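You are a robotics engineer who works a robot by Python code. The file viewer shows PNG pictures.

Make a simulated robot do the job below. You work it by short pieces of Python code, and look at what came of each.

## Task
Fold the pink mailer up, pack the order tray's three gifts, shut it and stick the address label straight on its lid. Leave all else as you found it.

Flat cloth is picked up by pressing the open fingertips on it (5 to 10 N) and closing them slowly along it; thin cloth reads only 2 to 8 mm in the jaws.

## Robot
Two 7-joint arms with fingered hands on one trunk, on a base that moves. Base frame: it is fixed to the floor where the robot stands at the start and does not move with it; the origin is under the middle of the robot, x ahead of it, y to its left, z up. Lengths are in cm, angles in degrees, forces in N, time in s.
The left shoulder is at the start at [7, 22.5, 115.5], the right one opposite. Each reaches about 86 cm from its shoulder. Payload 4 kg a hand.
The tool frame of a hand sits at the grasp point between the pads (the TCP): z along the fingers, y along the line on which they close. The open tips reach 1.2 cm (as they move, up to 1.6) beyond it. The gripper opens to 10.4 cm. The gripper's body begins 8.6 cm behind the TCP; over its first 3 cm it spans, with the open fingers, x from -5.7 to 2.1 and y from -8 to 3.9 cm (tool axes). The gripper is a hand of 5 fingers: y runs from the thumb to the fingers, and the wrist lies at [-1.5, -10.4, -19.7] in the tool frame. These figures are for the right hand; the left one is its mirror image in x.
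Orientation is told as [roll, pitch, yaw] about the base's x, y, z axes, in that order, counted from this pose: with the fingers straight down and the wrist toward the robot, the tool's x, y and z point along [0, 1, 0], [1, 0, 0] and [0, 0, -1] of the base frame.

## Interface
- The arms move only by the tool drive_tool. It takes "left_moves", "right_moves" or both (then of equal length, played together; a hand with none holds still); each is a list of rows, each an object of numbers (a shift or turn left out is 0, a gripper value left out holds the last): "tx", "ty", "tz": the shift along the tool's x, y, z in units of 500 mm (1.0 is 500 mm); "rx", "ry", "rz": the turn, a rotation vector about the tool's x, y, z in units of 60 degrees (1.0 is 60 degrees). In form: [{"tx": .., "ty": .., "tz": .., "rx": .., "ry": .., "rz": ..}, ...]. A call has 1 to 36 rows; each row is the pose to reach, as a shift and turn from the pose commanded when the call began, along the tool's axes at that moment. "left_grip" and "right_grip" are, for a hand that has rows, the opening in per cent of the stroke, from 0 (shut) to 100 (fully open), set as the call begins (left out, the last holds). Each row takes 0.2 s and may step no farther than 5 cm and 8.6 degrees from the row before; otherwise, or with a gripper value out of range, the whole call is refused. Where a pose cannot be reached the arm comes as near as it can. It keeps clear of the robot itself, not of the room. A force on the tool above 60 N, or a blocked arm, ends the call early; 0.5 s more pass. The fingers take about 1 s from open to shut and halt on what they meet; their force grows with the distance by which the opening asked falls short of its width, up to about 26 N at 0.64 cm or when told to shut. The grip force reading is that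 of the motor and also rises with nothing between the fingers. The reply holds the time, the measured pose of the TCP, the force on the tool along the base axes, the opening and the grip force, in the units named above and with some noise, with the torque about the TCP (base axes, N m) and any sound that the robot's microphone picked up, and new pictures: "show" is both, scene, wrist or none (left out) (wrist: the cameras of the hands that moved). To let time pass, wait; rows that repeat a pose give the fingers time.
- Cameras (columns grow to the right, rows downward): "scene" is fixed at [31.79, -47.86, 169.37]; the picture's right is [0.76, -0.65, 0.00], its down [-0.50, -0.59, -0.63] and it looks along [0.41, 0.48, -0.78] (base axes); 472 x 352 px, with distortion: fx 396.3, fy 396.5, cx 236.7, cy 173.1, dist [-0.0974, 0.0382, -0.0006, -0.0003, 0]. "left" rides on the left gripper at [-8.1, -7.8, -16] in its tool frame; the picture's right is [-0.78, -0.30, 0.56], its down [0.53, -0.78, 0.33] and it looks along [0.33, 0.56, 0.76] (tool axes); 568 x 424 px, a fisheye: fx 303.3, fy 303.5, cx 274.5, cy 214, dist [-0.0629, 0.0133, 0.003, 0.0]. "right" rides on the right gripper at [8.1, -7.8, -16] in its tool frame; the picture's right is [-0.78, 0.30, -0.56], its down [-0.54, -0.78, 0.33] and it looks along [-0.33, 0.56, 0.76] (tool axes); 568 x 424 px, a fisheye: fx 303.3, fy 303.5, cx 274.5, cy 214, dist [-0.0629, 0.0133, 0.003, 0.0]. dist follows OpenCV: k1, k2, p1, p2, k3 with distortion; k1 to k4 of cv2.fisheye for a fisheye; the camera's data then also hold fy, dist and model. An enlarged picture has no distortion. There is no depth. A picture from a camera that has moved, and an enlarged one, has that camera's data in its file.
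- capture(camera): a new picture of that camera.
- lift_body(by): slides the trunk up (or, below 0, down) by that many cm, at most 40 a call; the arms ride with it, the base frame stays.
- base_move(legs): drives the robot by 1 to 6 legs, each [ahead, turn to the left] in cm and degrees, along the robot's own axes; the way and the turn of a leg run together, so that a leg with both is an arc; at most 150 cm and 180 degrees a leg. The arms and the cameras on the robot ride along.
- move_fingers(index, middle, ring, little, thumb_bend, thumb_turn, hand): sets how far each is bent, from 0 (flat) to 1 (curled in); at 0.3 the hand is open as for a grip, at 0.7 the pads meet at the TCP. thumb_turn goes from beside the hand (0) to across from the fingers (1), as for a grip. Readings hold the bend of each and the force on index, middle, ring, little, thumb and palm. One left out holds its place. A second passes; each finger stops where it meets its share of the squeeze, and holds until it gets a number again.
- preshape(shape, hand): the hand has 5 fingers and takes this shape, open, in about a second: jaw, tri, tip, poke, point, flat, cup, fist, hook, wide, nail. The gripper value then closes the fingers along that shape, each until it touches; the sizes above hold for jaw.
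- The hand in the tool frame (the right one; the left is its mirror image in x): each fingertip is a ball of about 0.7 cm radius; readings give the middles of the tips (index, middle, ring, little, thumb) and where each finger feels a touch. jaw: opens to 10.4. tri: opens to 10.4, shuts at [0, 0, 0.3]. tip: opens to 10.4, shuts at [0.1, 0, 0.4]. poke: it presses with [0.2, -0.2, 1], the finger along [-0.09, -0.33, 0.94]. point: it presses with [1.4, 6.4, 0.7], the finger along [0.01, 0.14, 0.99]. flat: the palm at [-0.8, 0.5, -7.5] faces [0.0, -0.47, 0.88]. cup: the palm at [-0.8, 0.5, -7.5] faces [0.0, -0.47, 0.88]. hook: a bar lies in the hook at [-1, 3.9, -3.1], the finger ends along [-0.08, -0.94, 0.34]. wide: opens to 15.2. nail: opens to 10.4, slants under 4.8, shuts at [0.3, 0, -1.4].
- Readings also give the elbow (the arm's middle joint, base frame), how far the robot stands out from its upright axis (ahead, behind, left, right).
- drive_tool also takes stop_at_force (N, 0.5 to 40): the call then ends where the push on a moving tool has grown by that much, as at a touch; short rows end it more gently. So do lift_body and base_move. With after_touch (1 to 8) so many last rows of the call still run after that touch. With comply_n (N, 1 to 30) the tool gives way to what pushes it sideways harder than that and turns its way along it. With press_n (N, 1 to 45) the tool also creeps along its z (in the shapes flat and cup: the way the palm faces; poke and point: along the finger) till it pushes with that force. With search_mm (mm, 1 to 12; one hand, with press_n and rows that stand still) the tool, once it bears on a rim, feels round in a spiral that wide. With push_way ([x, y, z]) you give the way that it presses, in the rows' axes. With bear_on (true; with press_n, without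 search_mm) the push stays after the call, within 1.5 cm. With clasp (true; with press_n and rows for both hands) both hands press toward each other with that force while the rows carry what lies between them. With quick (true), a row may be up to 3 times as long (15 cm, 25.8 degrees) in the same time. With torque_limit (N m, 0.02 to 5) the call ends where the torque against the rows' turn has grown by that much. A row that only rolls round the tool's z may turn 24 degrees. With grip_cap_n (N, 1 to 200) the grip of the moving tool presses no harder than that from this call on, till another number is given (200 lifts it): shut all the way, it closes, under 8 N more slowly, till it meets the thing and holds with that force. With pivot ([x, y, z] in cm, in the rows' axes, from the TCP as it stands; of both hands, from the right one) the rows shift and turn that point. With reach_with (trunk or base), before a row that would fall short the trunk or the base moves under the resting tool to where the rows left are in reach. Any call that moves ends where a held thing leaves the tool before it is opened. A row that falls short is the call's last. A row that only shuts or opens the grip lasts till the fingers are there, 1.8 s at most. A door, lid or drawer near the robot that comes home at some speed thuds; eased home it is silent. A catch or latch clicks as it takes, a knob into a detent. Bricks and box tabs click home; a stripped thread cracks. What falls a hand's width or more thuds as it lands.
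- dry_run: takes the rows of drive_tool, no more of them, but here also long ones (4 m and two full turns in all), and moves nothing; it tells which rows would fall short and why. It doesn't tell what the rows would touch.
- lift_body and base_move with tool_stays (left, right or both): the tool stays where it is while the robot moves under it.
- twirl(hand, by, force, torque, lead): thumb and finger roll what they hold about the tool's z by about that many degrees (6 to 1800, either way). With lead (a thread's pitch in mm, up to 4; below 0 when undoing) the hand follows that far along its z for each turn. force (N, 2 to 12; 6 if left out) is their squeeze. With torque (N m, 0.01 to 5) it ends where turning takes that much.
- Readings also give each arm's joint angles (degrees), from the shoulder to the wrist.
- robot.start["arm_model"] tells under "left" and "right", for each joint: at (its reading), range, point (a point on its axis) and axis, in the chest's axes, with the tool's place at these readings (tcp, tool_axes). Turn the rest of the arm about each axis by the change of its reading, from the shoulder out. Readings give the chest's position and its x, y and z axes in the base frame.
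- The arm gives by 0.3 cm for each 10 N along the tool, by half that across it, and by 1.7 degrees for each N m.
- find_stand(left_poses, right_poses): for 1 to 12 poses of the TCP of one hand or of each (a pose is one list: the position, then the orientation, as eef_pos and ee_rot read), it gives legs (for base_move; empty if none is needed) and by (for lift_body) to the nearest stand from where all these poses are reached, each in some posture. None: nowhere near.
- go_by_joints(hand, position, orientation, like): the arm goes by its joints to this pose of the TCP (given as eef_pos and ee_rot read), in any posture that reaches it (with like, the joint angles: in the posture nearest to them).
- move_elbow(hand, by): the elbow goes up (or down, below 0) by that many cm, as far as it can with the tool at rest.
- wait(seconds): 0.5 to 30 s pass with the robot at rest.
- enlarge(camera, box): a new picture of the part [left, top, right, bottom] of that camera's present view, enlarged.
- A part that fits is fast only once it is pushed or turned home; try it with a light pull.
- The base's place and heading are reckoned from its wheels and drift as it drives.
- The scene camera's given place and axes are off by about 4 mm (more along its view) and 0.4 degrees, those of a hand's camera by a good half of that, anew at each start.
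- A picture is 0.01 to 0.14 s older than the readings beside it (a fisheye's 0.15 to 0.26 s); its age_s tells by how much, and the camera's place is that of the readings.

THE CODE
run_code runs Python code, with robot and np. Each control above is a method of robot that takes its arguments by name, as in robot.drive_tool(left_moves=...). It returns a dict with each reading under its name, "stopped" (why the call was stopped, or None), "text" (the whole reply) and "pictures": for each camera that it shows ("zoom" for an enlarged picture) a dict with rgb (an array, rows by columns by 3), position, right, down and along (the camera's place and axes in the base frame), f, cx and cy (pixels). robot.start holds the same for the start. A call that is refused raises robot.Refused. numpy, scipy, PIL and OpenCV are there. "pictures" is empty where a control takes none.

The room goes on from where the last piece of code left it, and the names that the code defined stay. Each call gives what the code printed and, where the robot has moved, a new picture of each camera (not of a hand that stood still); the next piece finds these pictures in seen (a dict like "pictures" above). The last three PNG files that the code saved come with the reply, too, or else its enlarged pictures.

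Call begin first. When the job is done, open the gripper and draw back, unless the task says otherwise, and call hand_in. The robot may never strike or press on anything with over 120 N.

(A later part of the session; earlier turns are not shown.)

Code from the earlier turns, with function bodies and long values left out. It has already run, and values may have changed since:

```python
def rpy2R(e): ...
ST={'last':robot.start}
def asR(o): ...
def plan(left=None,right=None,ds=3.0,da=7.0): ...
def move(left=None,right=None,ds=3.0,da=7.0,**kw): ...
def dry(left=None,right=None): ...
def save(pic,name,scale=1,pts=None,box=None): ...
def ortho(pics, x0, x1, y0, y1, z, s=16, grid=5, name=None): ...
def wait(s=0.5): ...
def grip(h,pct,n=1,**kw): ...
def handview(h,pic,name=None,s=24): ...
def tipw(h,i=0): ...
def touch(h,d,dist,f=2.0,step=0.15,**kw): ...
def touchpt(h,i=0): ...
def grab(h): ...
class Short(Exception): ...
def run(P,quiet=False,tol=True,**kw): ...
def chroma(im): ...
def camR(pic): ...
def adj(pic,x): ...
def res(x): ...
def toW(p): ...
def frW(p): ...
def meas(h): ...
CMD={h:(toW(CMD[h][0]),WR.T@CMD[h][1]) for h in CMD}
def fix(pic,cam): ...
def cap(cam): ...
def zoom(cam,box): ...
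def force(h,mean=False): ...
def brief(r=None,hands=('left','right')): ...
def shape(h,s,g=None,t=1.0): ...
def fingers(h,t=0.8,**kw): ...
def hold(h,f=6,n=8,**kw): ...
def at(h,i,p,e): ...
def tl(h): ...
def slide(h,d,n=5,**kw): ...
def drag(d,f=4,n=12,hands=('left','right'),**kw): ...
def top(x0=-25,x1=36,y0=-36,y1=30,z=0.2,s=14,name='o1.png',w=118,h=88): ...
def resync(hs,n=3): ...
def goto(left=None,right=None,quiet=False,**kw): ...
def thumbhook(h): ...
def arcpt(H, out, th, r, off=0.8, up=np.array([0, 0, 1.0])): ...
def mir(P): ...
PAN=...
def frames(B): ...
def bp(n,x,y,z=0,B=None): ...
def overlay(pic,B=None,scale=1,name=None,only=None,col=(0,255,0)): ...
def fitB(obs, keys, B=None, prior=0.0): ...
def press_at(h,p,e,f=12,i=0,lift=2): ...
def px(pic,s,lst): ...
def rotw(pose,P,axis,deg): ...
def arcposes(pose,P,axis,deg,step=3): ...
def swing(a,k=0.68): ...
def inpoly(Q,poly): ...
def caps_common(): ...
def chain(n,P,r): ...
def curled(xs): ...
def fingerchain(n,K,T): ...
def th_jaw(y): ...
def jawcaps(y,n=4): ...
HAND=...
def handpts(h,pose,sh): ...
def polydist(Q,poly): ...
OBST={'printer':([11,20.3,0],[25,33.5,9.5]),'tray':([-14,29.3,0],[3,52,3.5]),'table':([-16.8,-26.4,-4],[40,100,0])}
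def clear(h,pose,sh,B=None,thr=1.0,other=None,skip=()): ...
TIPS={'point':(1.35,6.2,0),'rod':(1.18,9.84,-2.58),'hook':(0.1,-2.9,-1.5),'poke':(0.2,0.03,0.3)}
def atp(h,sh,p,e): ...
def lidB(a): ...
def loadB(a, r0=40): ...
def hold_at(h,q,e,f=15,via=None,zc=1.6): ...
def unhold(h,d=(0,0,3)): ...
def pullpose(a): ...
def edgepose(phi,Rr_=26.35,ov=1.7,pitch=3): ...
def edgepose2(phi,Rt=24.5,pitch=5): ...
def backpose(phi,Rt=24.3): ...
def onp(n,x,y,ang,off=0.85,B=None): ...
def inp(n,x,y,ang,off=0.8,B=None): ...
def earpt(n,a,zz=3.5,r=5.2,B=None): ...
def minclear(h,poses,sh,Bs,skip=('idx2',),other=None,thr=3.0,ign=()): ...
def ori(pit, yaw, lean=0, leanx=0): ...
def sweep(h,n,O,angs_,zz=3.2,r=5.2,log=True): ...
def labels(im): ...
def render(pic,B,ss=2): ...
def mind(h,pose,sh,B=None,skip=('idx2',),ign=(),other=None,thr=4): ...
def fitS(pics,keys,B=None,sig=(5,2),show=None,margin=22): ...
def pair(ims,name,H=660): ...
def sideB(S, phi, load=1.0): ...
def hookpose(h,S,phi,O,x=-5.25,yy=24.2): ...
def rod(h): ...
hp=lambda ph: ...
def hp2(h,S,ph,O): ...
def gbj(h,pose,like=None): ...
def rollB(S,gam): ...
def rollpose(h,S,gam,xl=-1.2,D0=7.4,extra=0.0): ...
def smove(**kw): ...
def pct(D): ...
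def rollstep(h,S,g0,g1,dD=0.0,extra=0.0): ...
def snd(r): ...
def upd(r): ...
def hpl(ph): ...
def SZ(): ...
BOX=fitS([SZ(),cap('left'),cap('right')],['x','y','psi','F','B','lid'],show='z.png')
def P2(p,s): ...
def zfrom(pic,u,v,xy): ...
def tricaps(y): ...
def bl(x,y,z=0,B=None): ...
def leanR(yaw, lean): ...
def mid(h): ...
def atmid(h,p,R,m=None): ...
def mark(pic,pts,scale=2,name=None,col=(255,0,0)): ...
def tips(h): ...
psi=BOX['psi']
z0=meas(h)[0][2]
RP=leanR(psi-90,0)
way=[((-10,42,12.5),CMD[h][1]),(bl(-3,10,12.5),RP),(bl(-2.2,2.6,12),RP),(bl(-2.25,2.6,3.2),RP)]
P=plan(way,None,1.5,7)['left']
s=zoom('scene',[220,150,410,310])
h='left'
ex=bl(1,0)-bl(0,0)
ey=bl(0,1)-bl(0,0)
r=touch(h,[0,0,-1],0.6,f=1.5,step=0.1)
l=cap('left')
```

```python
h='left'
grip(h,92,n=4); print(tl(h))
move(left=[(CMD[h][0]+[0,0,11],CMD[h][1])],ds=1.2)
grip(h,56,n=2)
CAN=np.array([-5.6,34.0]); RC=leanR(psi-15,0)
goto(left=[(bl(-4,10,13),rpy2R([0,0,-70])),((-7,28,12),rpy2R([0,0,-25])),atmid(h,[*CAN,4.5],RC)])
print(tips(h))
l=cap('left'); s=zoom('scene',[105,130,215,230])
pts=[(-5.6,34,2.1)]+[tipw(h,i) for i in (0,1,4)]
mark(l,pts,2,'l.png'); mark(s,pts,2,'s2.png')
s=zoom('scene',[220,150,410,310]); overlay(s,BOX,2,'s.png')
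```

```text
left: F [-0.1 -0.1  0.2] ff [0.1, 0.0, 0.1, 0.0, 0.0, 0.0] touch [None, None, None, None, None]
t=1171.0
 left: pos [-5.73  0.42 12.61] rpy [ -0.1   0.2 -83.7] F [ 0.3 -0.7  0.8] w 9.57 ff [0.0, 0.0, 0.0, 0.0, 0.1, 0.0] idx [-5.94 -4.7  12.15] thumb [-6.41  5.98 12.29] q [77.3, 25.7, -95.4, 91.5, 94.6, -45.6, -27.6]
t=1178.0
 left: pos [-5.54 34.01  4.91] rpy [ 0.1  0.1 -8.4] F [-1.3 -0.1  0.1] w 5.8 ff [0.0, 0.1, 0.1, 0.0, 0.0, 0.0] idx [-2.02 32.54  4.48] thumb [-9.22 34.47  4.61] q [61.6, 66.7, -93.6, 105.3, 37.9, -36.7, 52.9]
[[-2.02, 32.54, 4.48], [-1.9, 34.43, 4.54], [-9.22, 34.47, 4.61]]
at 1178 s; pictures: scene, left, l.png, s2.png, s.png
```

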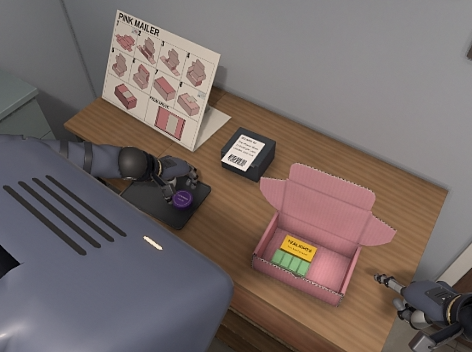

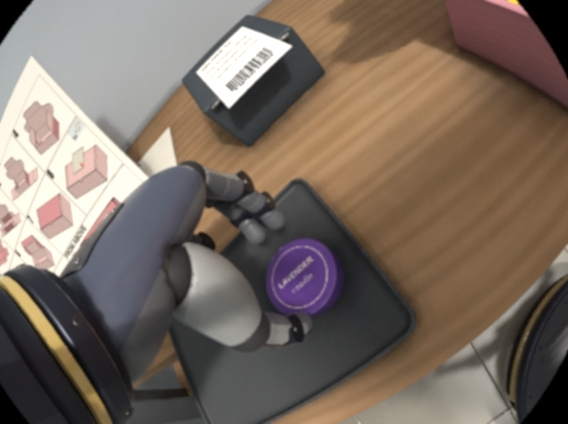

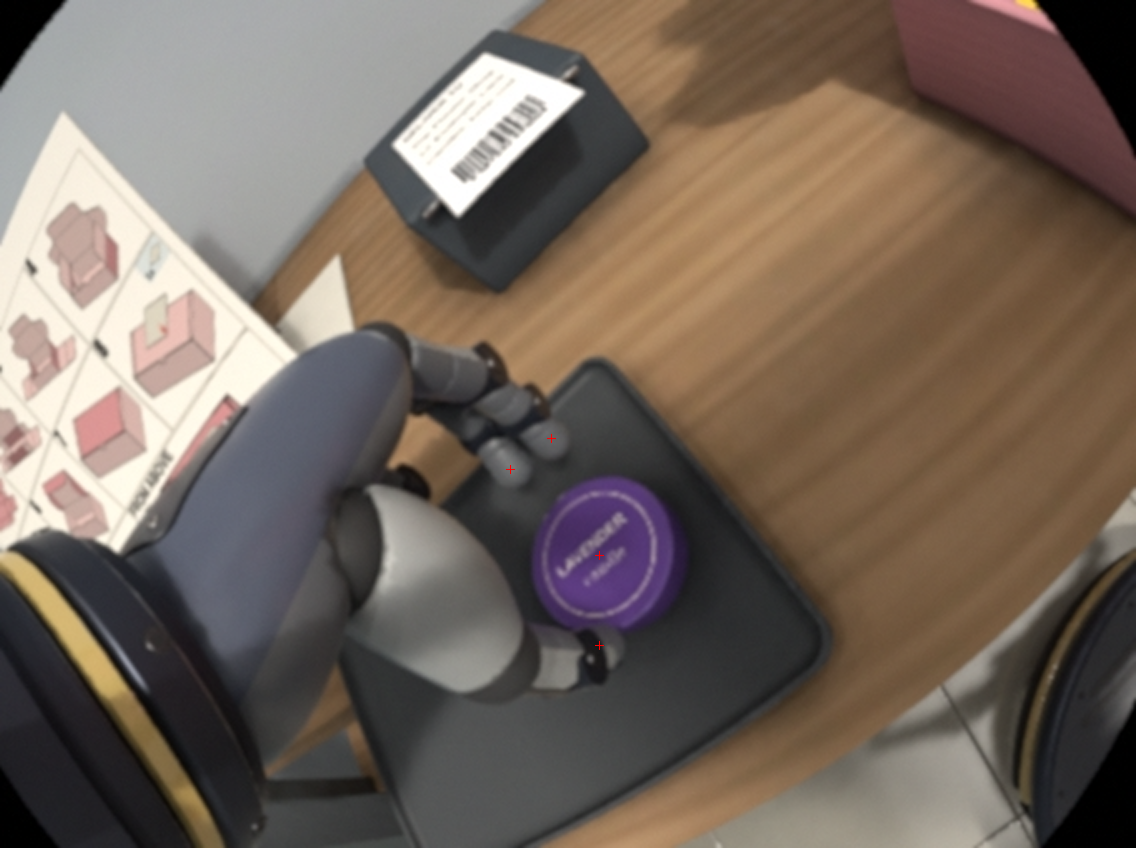

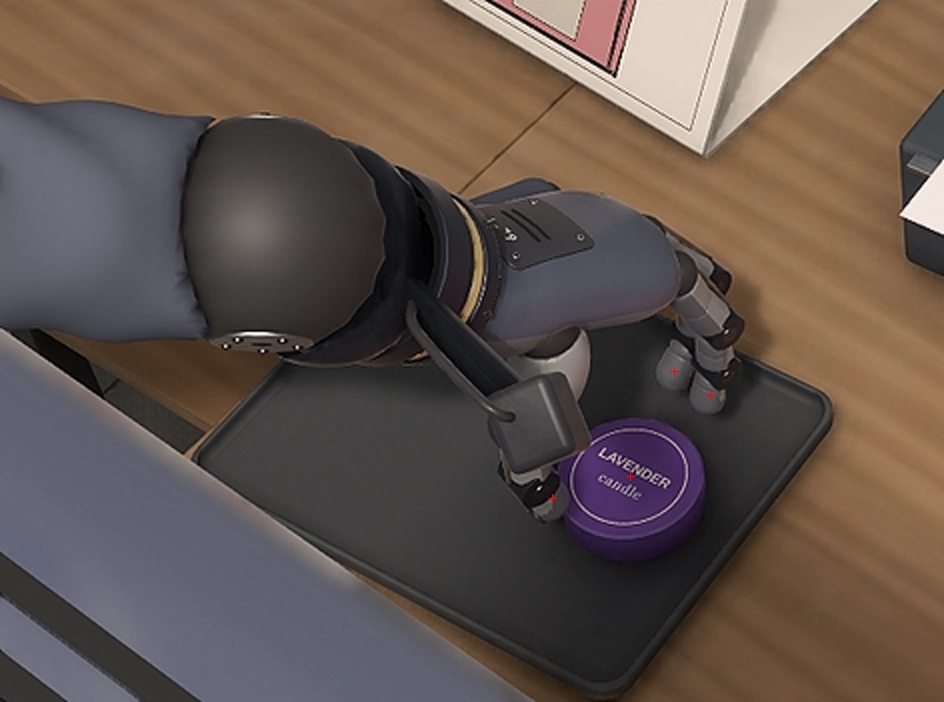

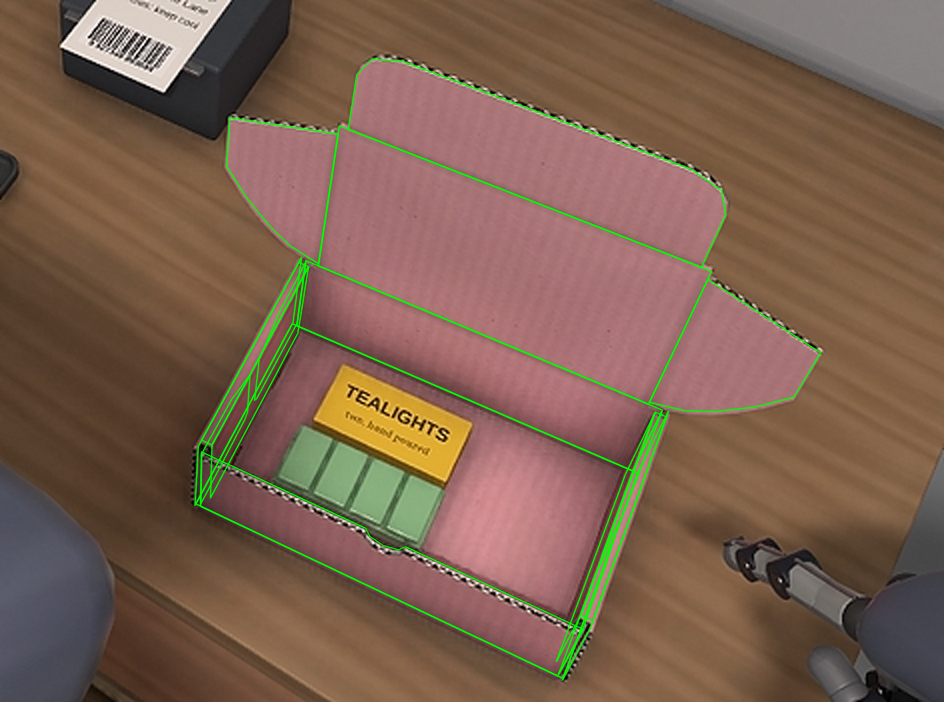

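```python
h='left'
LB1=l
grip(h,64,n=3); print(tips(h))
cur=(tipw(h,0)+tipw(h,1))/4+tipw(h,4)/2
tgt=np.array([*CAN,1.5])+[-0.05,0,0]; d=tgt-cur; print(d)
slide(h,[d[0],d[1],0],1)
r=touch(h,[0,0,-1],-d[2],f=2.5,step=0.4); print(r['stopped'],tips(h),tl(h))
grip(h,0,n=6,grip_cap_n=7); wait(0.5); print(tips(h),tl(h),ST['last']['left_gripper_width'],meas(h)[0])
slide(h,[0,0,2.5],4); wait(0.6); print(tips(h),tl(h),ST['last']['left_gripper_width'])
RP=leanR(psi-15,0)
way=[((-7,32,12.5),CMD[h][1]),(bl(-4,10,12.5),RP),(bl(-1.0,-4.9,12),RP),(bl(-0.3,-4.9,8),RP),(bl(0.1,-4.9,2.8),RP)]
P=plan(way,None,1.5,7)['left']
print(minclear(h,P[4:],tricaps(3.9),[BOX]*len(P),skip=(),ign=[('','base'),('','table'),('','tea'),('','melts'),('','candle')]))
dry(left=way)
```

```text
[[-1.68, 32.52, 4.5], [-1.51, 34.28, 4.49], [-9.6, 34.7, 4.56]]
[-0.05 -0.05 -3.03]
t=1181.5
 left: pos [-5.62 34.03  1.93] rpy [ 0.2  0.1 -8.4] F [-0.2  0.4 -0.9] w 6.81 ff [0.0, 0.0, 0.0, 0.0, 0.0, 0.0] idx [-1.76 32.51  1.52] thumb [-9.69 34.69  1.58] q [57.6, 64.6, -93.2, 101.9, 33.4, -34.1, 55.7]
None [[-1.76, 32.51, 1.52], [-1.59, 34.27, 1.51], [-9.69, 34.69, 1.58]] left: F [-0.2  0.4 -0.9] ff [0.0, 0.0, 0.0, 0.0, 0.0, 0.0] touch [None, None, None, None, None]
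[[-2.66, 32.73, 1.55], [-2.37, 34.48, 1.57], [-9.06, 34.54, 1.63]] left: F [-0.1  0.1  0. ] ff [3.4, 3.5, 0.0, 0.0, 6.9, 0.0] touch [[-3.13, 32.95, 1.55], [-2.89, 34.36, 1.55], None, None, [-8.4, 34.49, 1.65]] 5.0 [-5.58 34.03  1.93]
[[-2.58, 32.71, 3.89], [-2.29, 34.47, 3.91], [-8.98, 34.53, 3.97]] left: F [ 0.4  0.1 -0.8] ff [3.3, 3.7, 0.0, 0.0, 6.8, 0.1] touch [[-3.02, 32.93, 3.88], [-2.86, 34.36, 3.85], None, None, [-8.34, 34.45, 3.95]] 5.0
{'f1_0-B': 0.6, 'f1_0-lid': 0.7, 'f1_1-B': 0.7, 'f1_1-lid': 0.8}
every row is in reach
left fingertips at the last pose, as now bent (base frame): [[76.9, -30.0, 82.5], [76.7, -28.2, 82.5], [73.0, -27.1, 89.5], [72.7, -25.9, 90.0], [70.3, -30.0, 82.6]]
at 1186 s; pictures: scene, left
```

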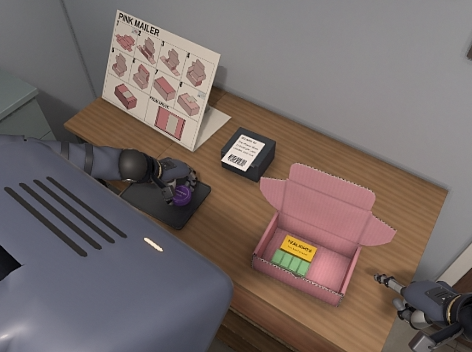

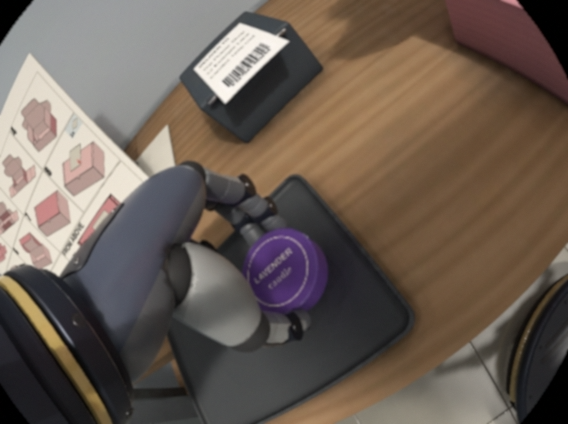

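```python
h='left'
move(right=[((-16,-36,20),(0,10,45))],quiet=True)
move(left=way[:3],ds=1.8,quiet=True); resync([h]); print(tl(h))
r=move(left=way[2:],ds=0.6,stop_at_force=3); print(r['stopped'],tips(h))
if not r['stopped']:
    r=touch(h,[0,0,-1],1.2,f=1.5,step=0.12); wait(0.5); print(r['stopped'],tips(h),tl(h))
l=cap('left'); s=zoom('scene',[220,150,410,310]); overlay(l,BOX,2,'l.png'); overlay(s,BOX,2,'s.png')
```

```text
left: F [ 0.2 -0.3 -0.3] ff [3.5, 3.6, 0.0, 0.0, 6.7, 0.1] touch [[-1.1, -8.4, 11.68], [-0.88, -6.91, 11.68], None, None, [-6.49, -6.69, 11.79]]
t=1199.3
 left: pos [-2.81 -7.07  2.96] rpy [ 0.1  0.2 -8.6] F [-1.   0.3 -1.3] w 5.04 ff [3.4, 3.6, 0.0, 0.0, 6.6, 0.1] idx [ 0.1  -8.38  2.58] thumb [-6.29 -6.54  2.66] q [61.2, 4.2, -95.8, 82.1, 25.1, -69.4, 80.5]
None [[0.1, -8.38, 2.58], [0.4, -6.63, 2.59], [-6.29, -6.54, 2.66]]
  >> stopped in row 10 (left hand): the force on the tool changed by as much as was asked; the commanded pose now lies on the row's line, as far along as the tool got
t=1202.1 STOPPED
 left: pos [-2.82 -7.08  1.66] rpy [ 0.1  0.1 -8.6] F [-0.2  0.2  0.6] w 4.97 ff [3.3, 3.7, 0.0, 0.0, 6.8, 0.0] idx [ 0.1  -8.39  1.28] thumb [-6.3  -6.55  1.36] q [60.1, 3.7, -96.2, 80.5, 24.0, -68.3, 80.6]
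stopped in row 10 (left hand): the force on the tool changed by as much as was asked; the commanded pose now lies on the row's line, as far along as the tool got [[0.06, -8.34, 1.29], [0.36, -6.58, 1.3], [-6.33, -6.5, 1.37]] left: F [ 0.1 -0.2  0.5] ff [3.7, 3.6, 0.0, 0.0, 6.8, 0.1] touch [[-0.42, -8.12, 1.25], [-0.17, -6.78, 1.38], None, None, [-5.7, -6.57, 1.41]]
at 1203 s; pictures: scene, right, left, l.png, s.png
```

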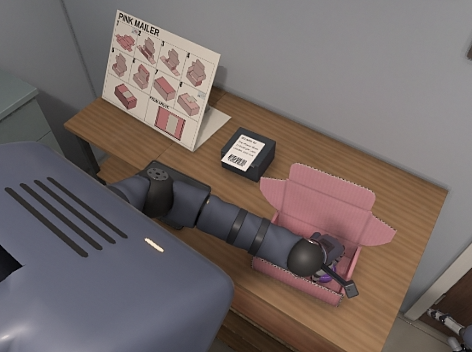

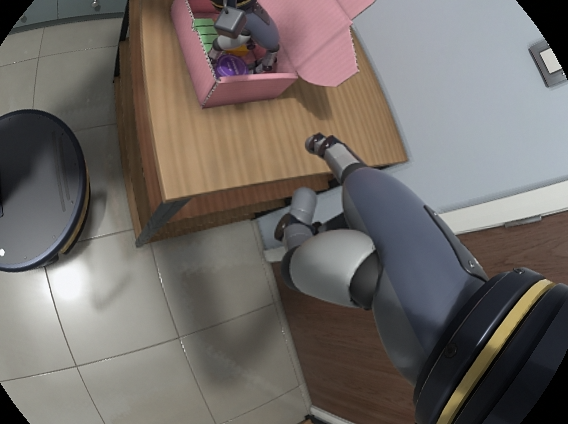

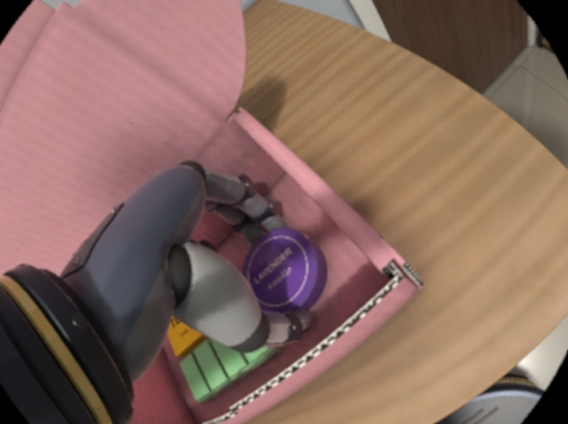

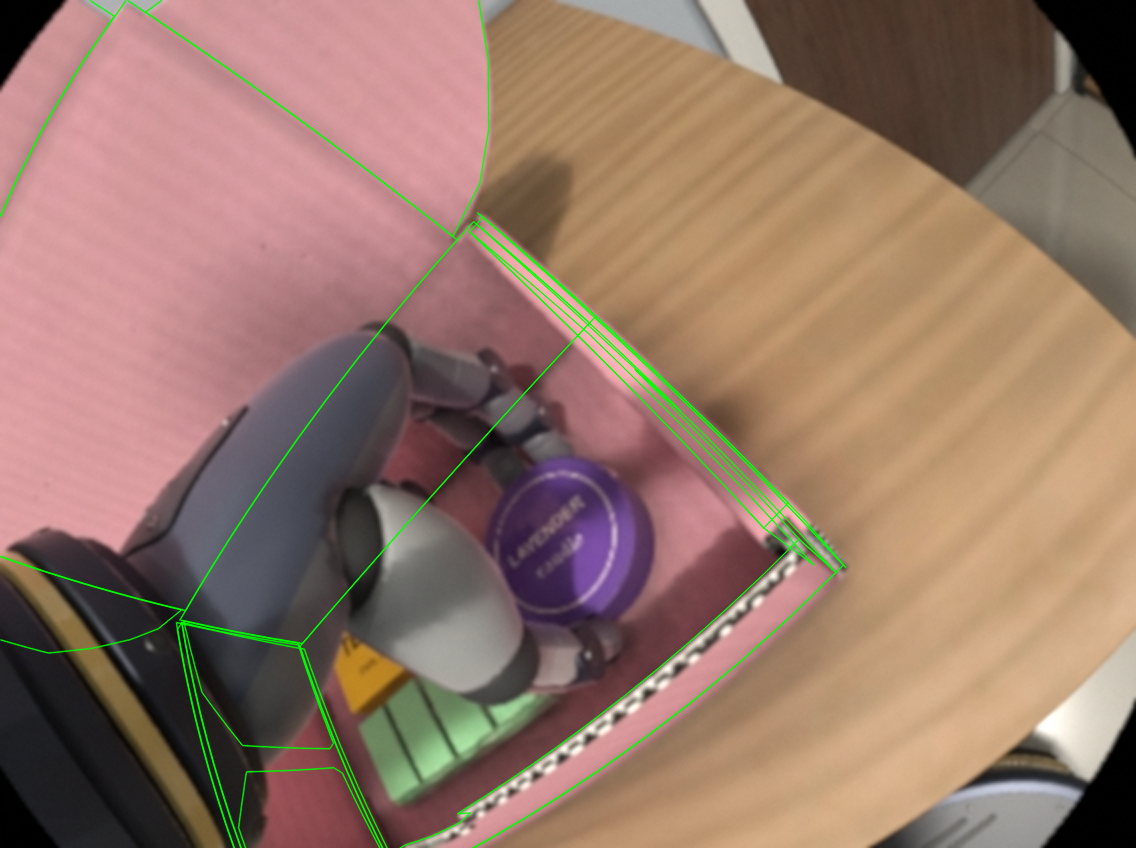

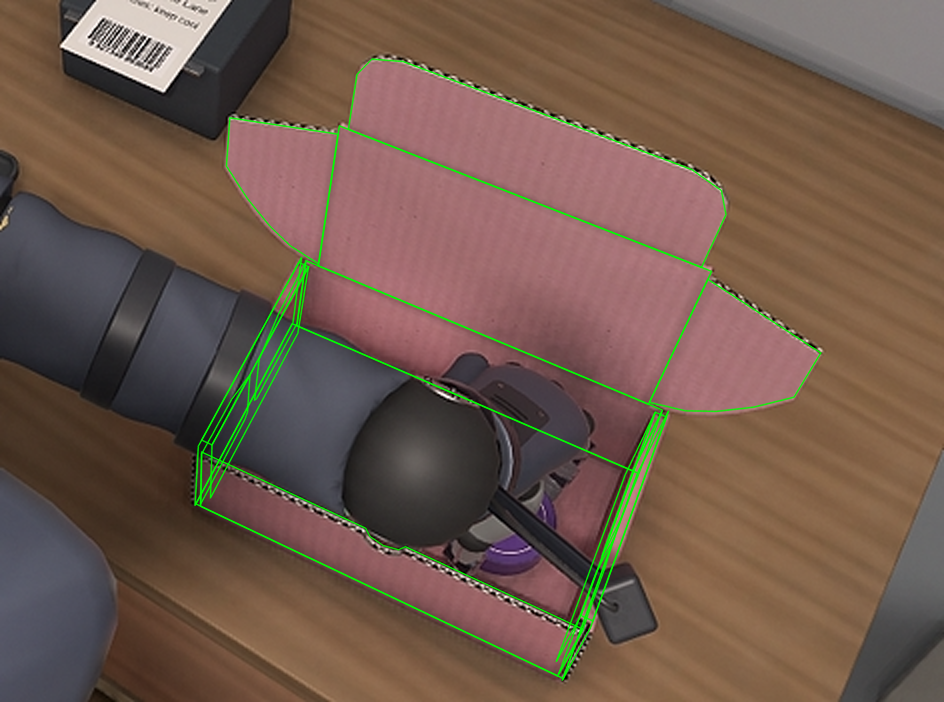

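```python
h='left'
grip(h,59,n=4); print(tl(h))
move(left=[(bl(-0.3,-4.9,8),RP),(bl(-1.2,-4.9,13),RP)],ds=1.2,quiet=True)
goto(left=[(bl(-6,8,16),rpy2R([0,0,-10])),((-8,24,18),(0,10,-25))])
for k in ('candle','melts','tea'): OBST.pop(k,None)
l=cap('left'); s=zoom('scene',[220,150,410,310]); overlay(l,BOX,2,'l.png'); save(s,'s.png',2)
LB2=l; LS=zoom('scene',[205,115,295,185]); save(LS,'ls.png',2)
print({k:(v[0],v[1],v[2],np.round(v[3],2).tolist()) for k,v in PAN.items() if k in ('F','B','lid','T','DL','DR','L','Ls','Li')})
```

```text
left: F [-0.   0.4 -0. ] ff [0.1, 0.1, 0.0, 0.1, 0.0, 0.0] touch [None, None, None, None, None]
t=1212.5
 left: pos [-7.89 24.25 18.06] rpy [ -0.2  10.5 -25. ] F [-0.6 -0.   0.1] w 6.07 ff [0.0, 0.0, 0.1, 0.1, 0.0, 0.1] idx [-5.11 21.92 17.03] thumb [-11.44  25.93  18.49] q [76.0, 60.6, -84.8, 117.2, 67.1, -63.7, 31.9]
{'F': ('base', (-6.7, 0), (0, 1, 0), [[-6.7, -10.55], [-13.85, -10.55], [-13.85, -1.1], [-13.1, -0.8], [-12.75, 0.0], [-13.1, 0.8], [-13.85, 1.1], [-13.85, 10.55], [-6.7, 10.55]]), 'B': ('base', (6.7, 0), (0, -1, 0), [[6.7, -10.55], [13.8, -10.55], [13.8, 10.55], [6.7, 10.55]]), 'lid': ('B', (13.8, 0), (0, -1, 0), [[13.8, -9.77], [26.8, -9.77], [26.8, 9.77], [13.8, 9.77]]), 'T': ('lid', (26.8, 0), (0, -1, 0), [[26.8, -9.27], [31.2, -9.27], [32.7, -8.65], [33.35, -7.1], [33.35, 7.1], [32.7, 8.65], [31.2, 9.27], [26.8, 9.27]]), 'DL': ('lid', (0, 9.77), (1, 0, 0), [[14.0, 9.77], [14.6, 11.6], [15.7, 13.0], [17.4, 14.5], [19.6, 15.92], [23.93, 15.92], [26.1, 9.77]]), 'DR': ('lid', (0, -9.77), (-1, 0, 0), [[14.0, -9.77], [14.6, -11.6], [15.7, -13.0], [17.4, -14.5], [19.6, -15.92], [23.93, -15.92], [26.1, -9.77]]), 'L': ('base', (0, 10.85), (1, 0, 0), [[-6.8, 10.85], [6.8, 10.85], [6.8, 18.03], [-6.8, 18.03]]), 'Ls': ('L', (0, 18.03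), (1, 0, 0), [[-6.4, 18.03], [6.4, 18.03], [6.4, 18.65], [-6.4, 18.65]]), 'Li': ('Ls', (0, 18.65), (1, 0, 0), [[-6.4, 18.65], [6.4, 18.65], [6.1, 25.57], [-6.1, 25.57]])}
at 1213 s; pictures: scene, left, l.png, s.png, ls.png
```

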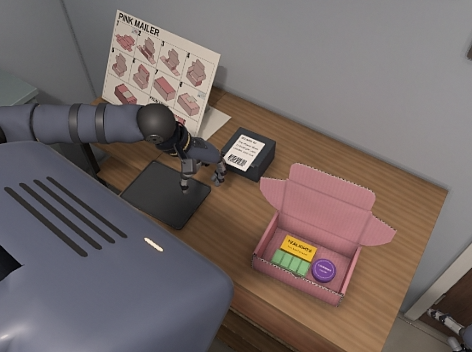

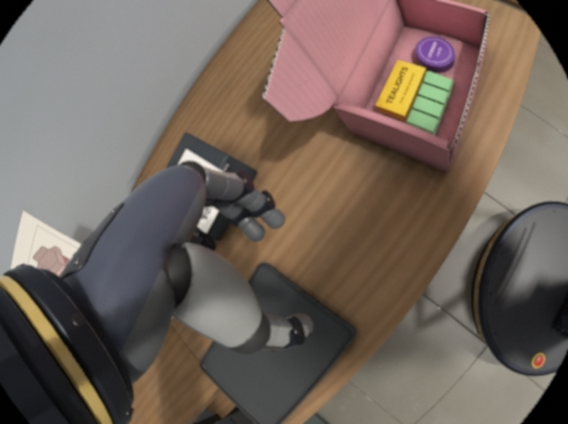

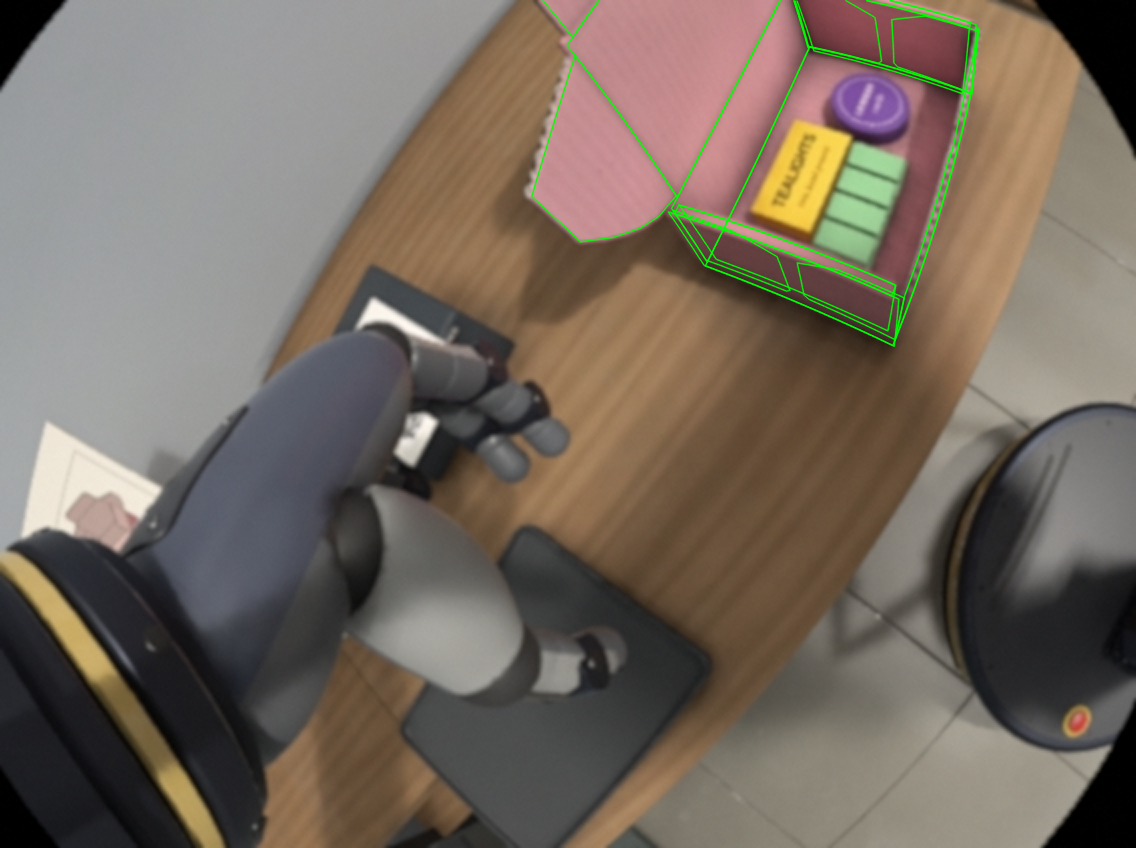

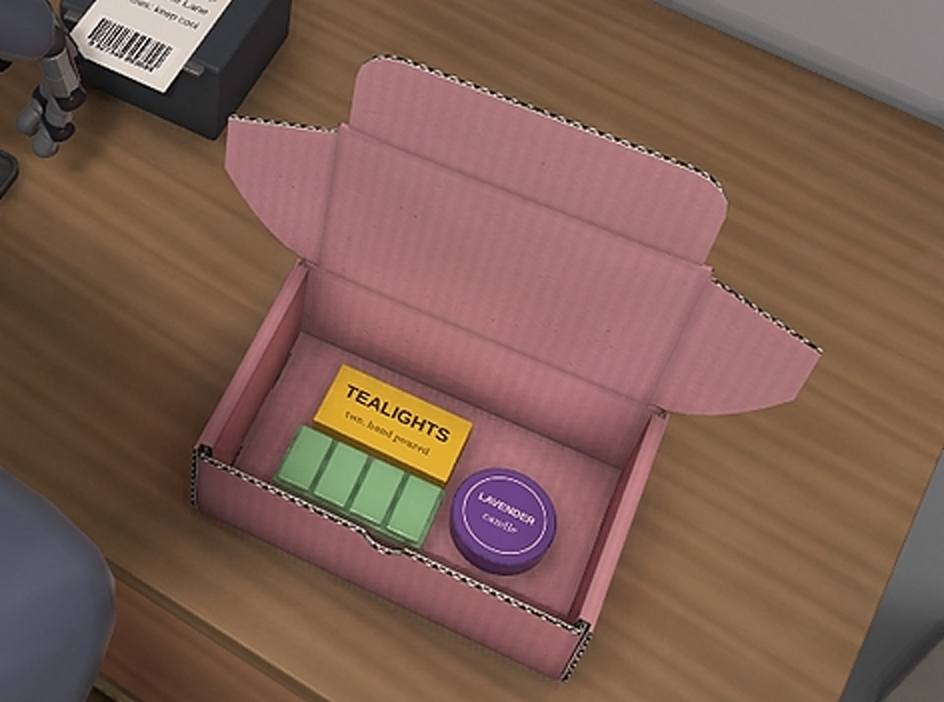

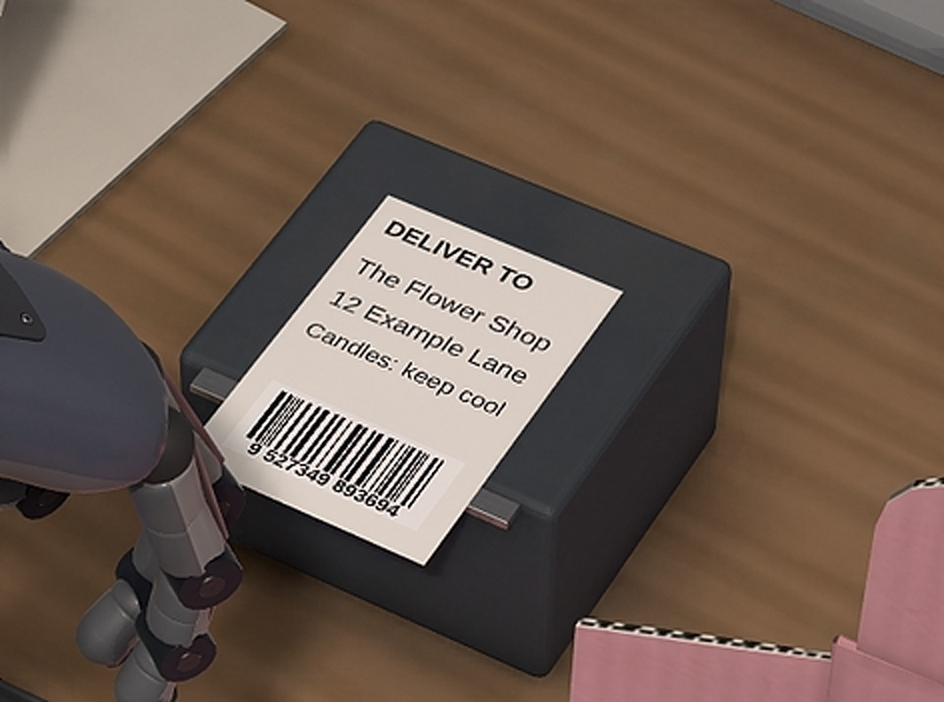

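```python
print(HAND.keys(),TIPS)
BOX.update(DL=0,DR=0)
psi=BOX['psi']
def holdpose(h,y,z=21.3,B=None):
    B=B or BOX; sg=1 if h=='right' else -1
    p=bp('T',26.8+(z-20.2),y,0,B); return (p,rpy2R([0,0,B['psi']+sg*5]))
HP=holdpose('right',4.5); print(HP[0])
print(clear('right',HP,jawcaps(0.85),BOX,thr=0.8))
def dustpose(side,b,B=None,d=5.1,s=8.0,off=0.85,pit=6,dyaw=-95):
    B=dict(B or BOX); k='DL' if side>0 else 'DR'; B[k]=b; h='left' if side>0 else 'right'
    return atp(h,'rod',bp(k,13.8+s,side*(9.77+d),-off,B),(0,pit,B['psi']+side*dyaw)),B
PB=[dustpose(1,b) for b in range(-10,131,10)]
print(minclear('left',[p for p,_ in PB],'rod',[b for _,b in PB],skip=(),other=('right',HP,jawcaps(0.85))))
dry(right=[((-10,-20,33),(0,0,30)),(HP[0]+[0,0,10],HP[1]),HP])
dry(left=[(PB[0][0][0]+[0,5,3],PB[0][0][1])]+[p for p,_ in PB])
```

```text
dict_keys(['point', 'rod', 'hook', 'poke', 'jaw']) {'point': (1.35, 6.2, 0), 'rod': (1.18, 9.84, -2.58), 'hook': (0.1, -2.9, -1.5), 'poke': (0.2, 0.03, 0.3)}
[ 3.    2.98 21.3 ]
{'f0_2-lid': 0.3, 'f1_2-lid': 0.4, 'f2_2-lid': 0.8, 'thumb2-lid': 0.4, 'f0_1-T': 0.6, 'f0_2-T': -0.0, 'f1_1-T': 0.5, 'f1_2-T': 0.1, 'f2_2-T': 0.3, 'f3_2-T': 0.7, 'thumb2-T': 0.0}
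{'idx1-DL': -0.1, 'idx2-DL': 0.0, 'idx0-DL': 0.8, 'curl0-lid': 2.1}
every row is in reach
right fingertips at the last pose, as now bent (base frame): [[84.4, -12.8, 104.0], [76.2, -19.5, 107.1], [76.6, -21.0, 107.7], [77.1, -22.0, 108.1], [79.1, -15.7, 104.9]]
every row is in reach
left fingertips at the last pose, as now bent (base frame): [[69.5, -11.1, 92.9], [71.2, -10.6, 92.8], [71.7, -6.5, 99.2], [72.8, -6.2, 99.9], [68.2, -3.6, 93.8]]
at 1213 s; pictures: scene
```

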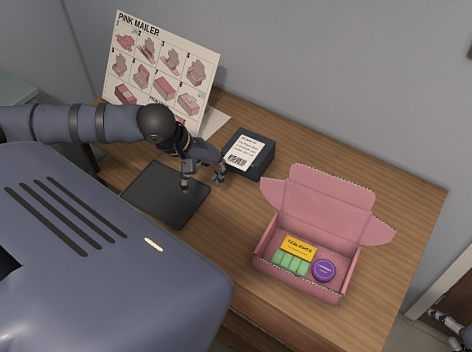

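```python
rod('left'); shape('right','jaw',35,t=1.0)
p0,_=dustpose(1,-14,dyaw=-101)
goto(left=[((-6,27,18),(0,6,-60)),(p0[0]+[0,3.5,0.5],p0[1])],right=[((-10,-22,31),(0,0,30)),(HP[0]+[0,0,8],HP[1])])
r=cap('right'); l=cap('left'); s=zoom('scene',[220,110,420,300])
overlay(r,BOX,2,'r.png'); overlay(l,BOX,2,'l.png'); overlay(s,BOX,2,'s.png')
print([np.round(tipw('right',i),2) for i in range(5)],np.round(tipw('left',0),2))
```

```text
[[-1.16, 9.67, -2.47], [0.98, -0.74, -5.71], [2.45, -0.86, -6.21], [3.65, -0.99, -6.66], [-1.45, 3.42, -3.15]] [0.0, 1.0, 1.0, 1.0, 1.0, 0.9]
t=1231.5
 left: pos [ 5.79 26.46 14.14] rpy [ -0.2   6.1 -95. ] F [-0.6 -0.9 -0.1] w 4.72 ff [0.0, 0.0, 0.1, 0.0, 0.1, 0.0] idx [ 3.72 16.84 15.63] thumb [ 4.03 22.86 16.91] q [75.2, 32.5, -79.4, 51.7, 109.6, -80.0, -83.9]
 right: pos [ 3.03  2.81 29.16] rpy [ 0.1  0.  11.4] F [-0.2  0.2  0.8] w 3.65 ff [0.0, 0.0, 0.0, 0.1, 0.1, 0.0] idx [ 5.33  3.92 28.68] thumb [ 0.53  2.3  28.79] q [81.1, 20.5, -72.6, 97.7, 49.7, -88.9, 62.8]
[array([ 5.33,  3.92, 28.68]), array([ 5.62,  2.24, 28.74]), array([ 6.15,  0.56, 29.15]), array([ 6.61, -0.81, 30.31]), array([ 0.53,  2.3 , 28.79])] [ 3.72 16.84 15.63]
at 1232 s; pictures: scene, right, left, r.png, l.png, s.png
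```

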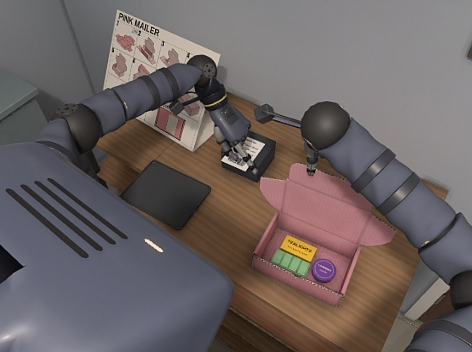

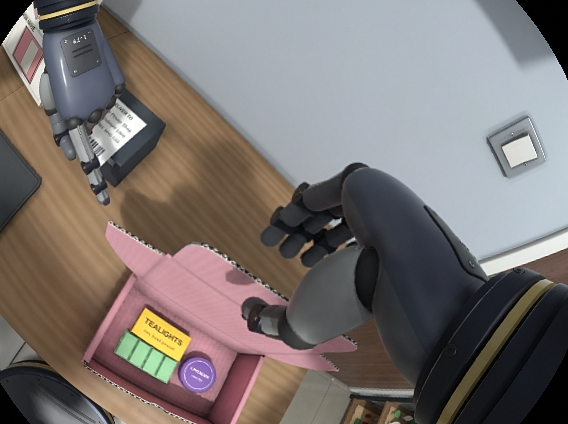

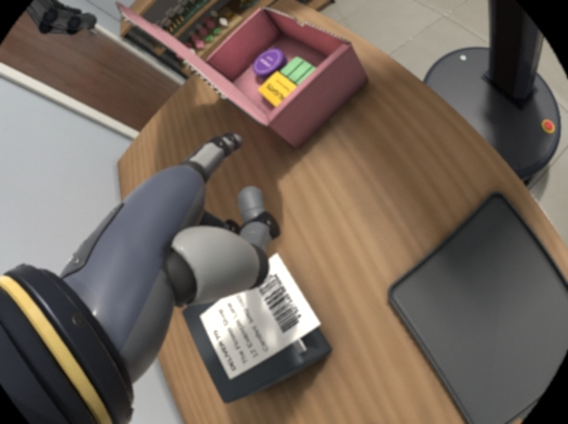

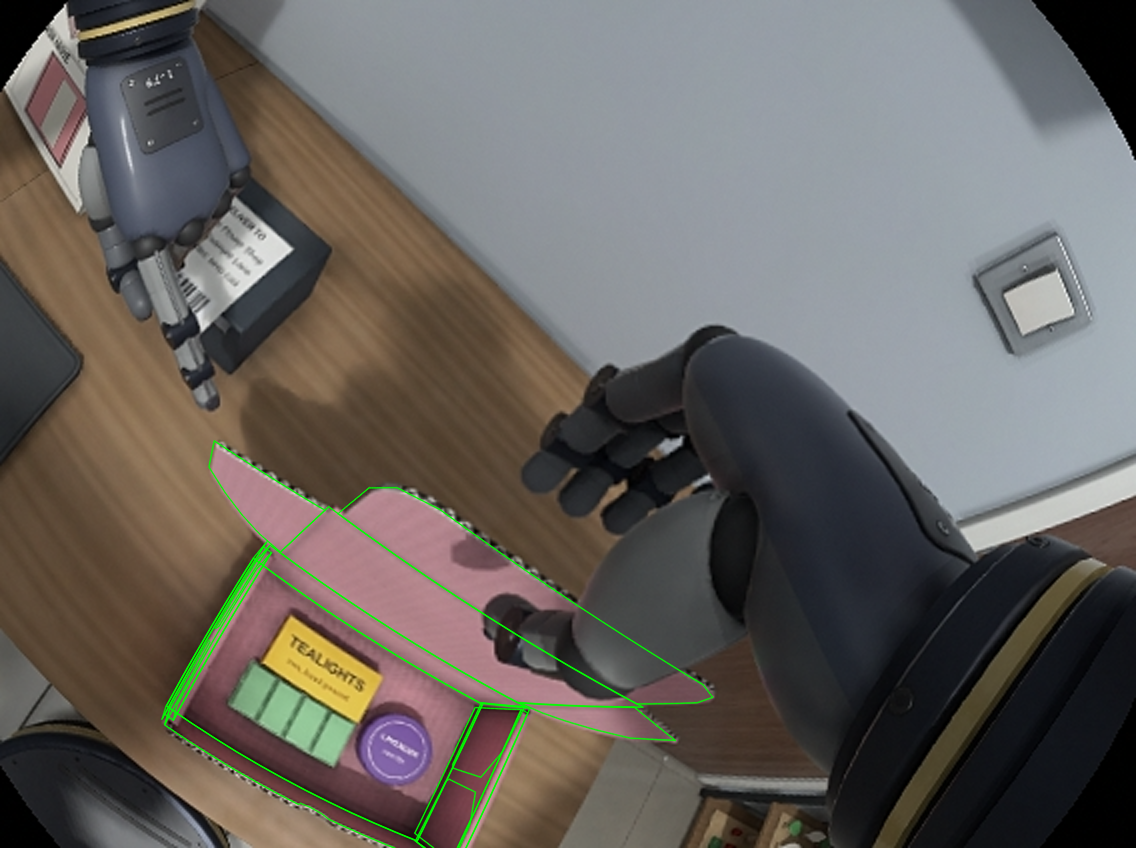

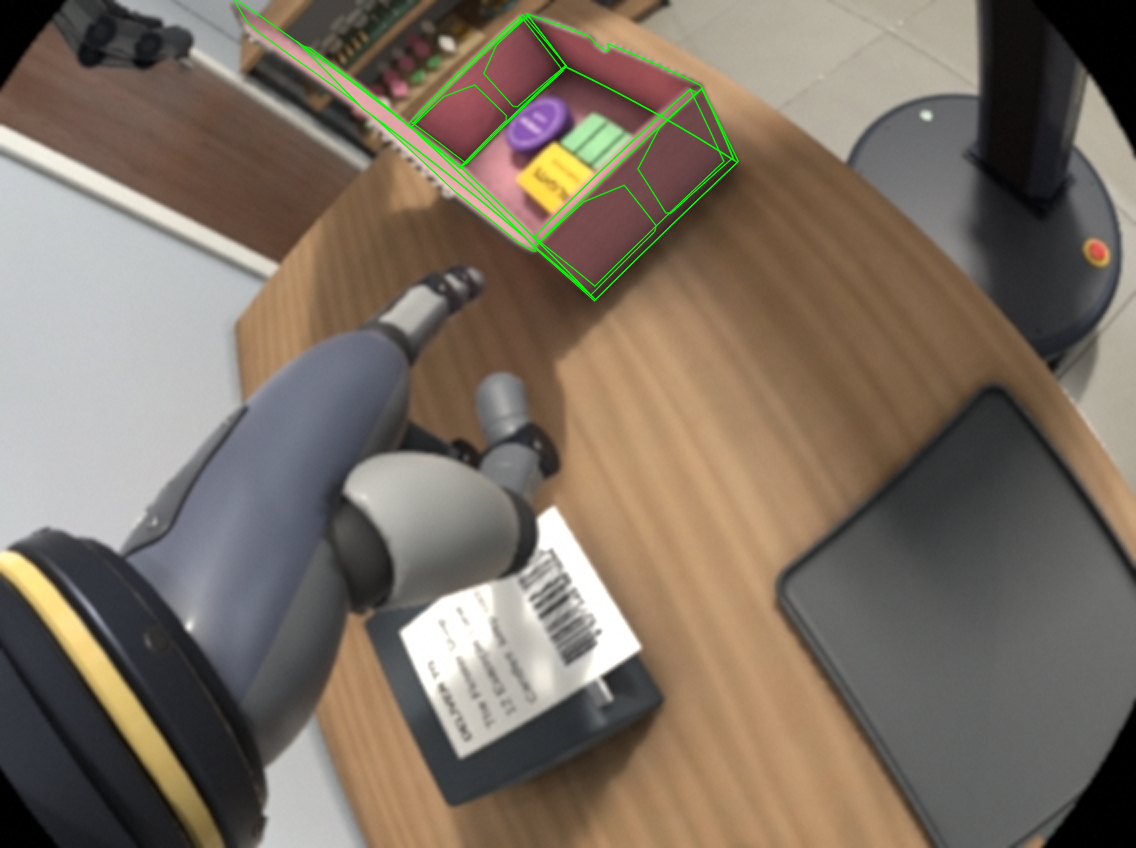

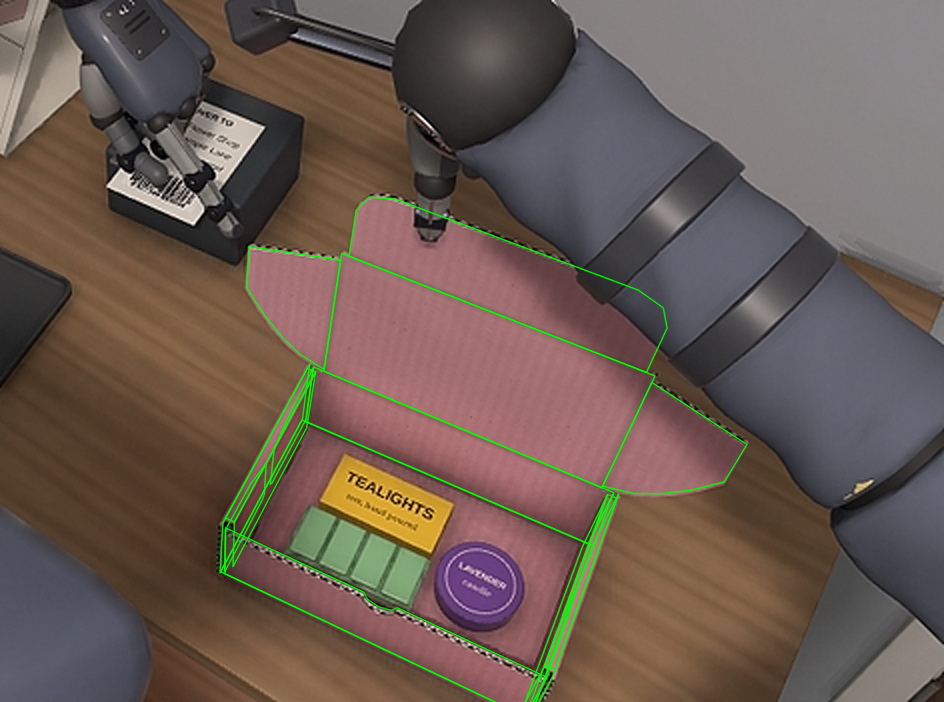

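```python
LB3=l; LR3=r
h='right'
rr=move(right=[HP],ds=0.7,stop_at_force=3); print(rr['stopped'])
grip(h,0,n=6,grip_cap_n=24); wait(0.5); print(tl(h)); print([np.round(tipw(h,i),2) for i in range(5)])
r=cap('right'); l=cap('left'); s=zoom('scene',[220,110,420,300])
pair([overlay(r,BOX,2),overlay(l,BOX,2)],'p.png'); overlay(s,BOX,2,'s.png')
```

```text
t=1235.1
 right: pos [ 3.43  2.77 21.14] rpy [ 0.2  0.  11.3] F [-0.3 -0.1 -0.3] w 3.65 ff [0.0, 0.0, 0.1, 0.1, 0.1, 0.0] idx [ 5.72  3.88 20.66] thumb [ 0.92  2.27 20.77] q [73.8, 21.5, -77.3, 97.1, 42.4, -81.9, 64.8]
None
right: F [ 0.6 -0.9  0.1] ff [16.6, 3.0, 4.1, 0.0, 23.4, 0.0] touch [[3.24, 3.46, 20.77], [3.43, 1.67, 20.96], [3.69, 0.2, 21.1], None, [3.04, 2.75, 20.92]]
[array([ 3.58,  3.49, 20.64]), array([ 4.  ,  1.78, 21.03]), array([ 4.22,  0.11, 21.06]), array([ 4.48, -1.35, 22.37]), array([ 2.57,  2.65, 20.88])]
at 1238 s; pictures: scene, right, p.png, s.png
```

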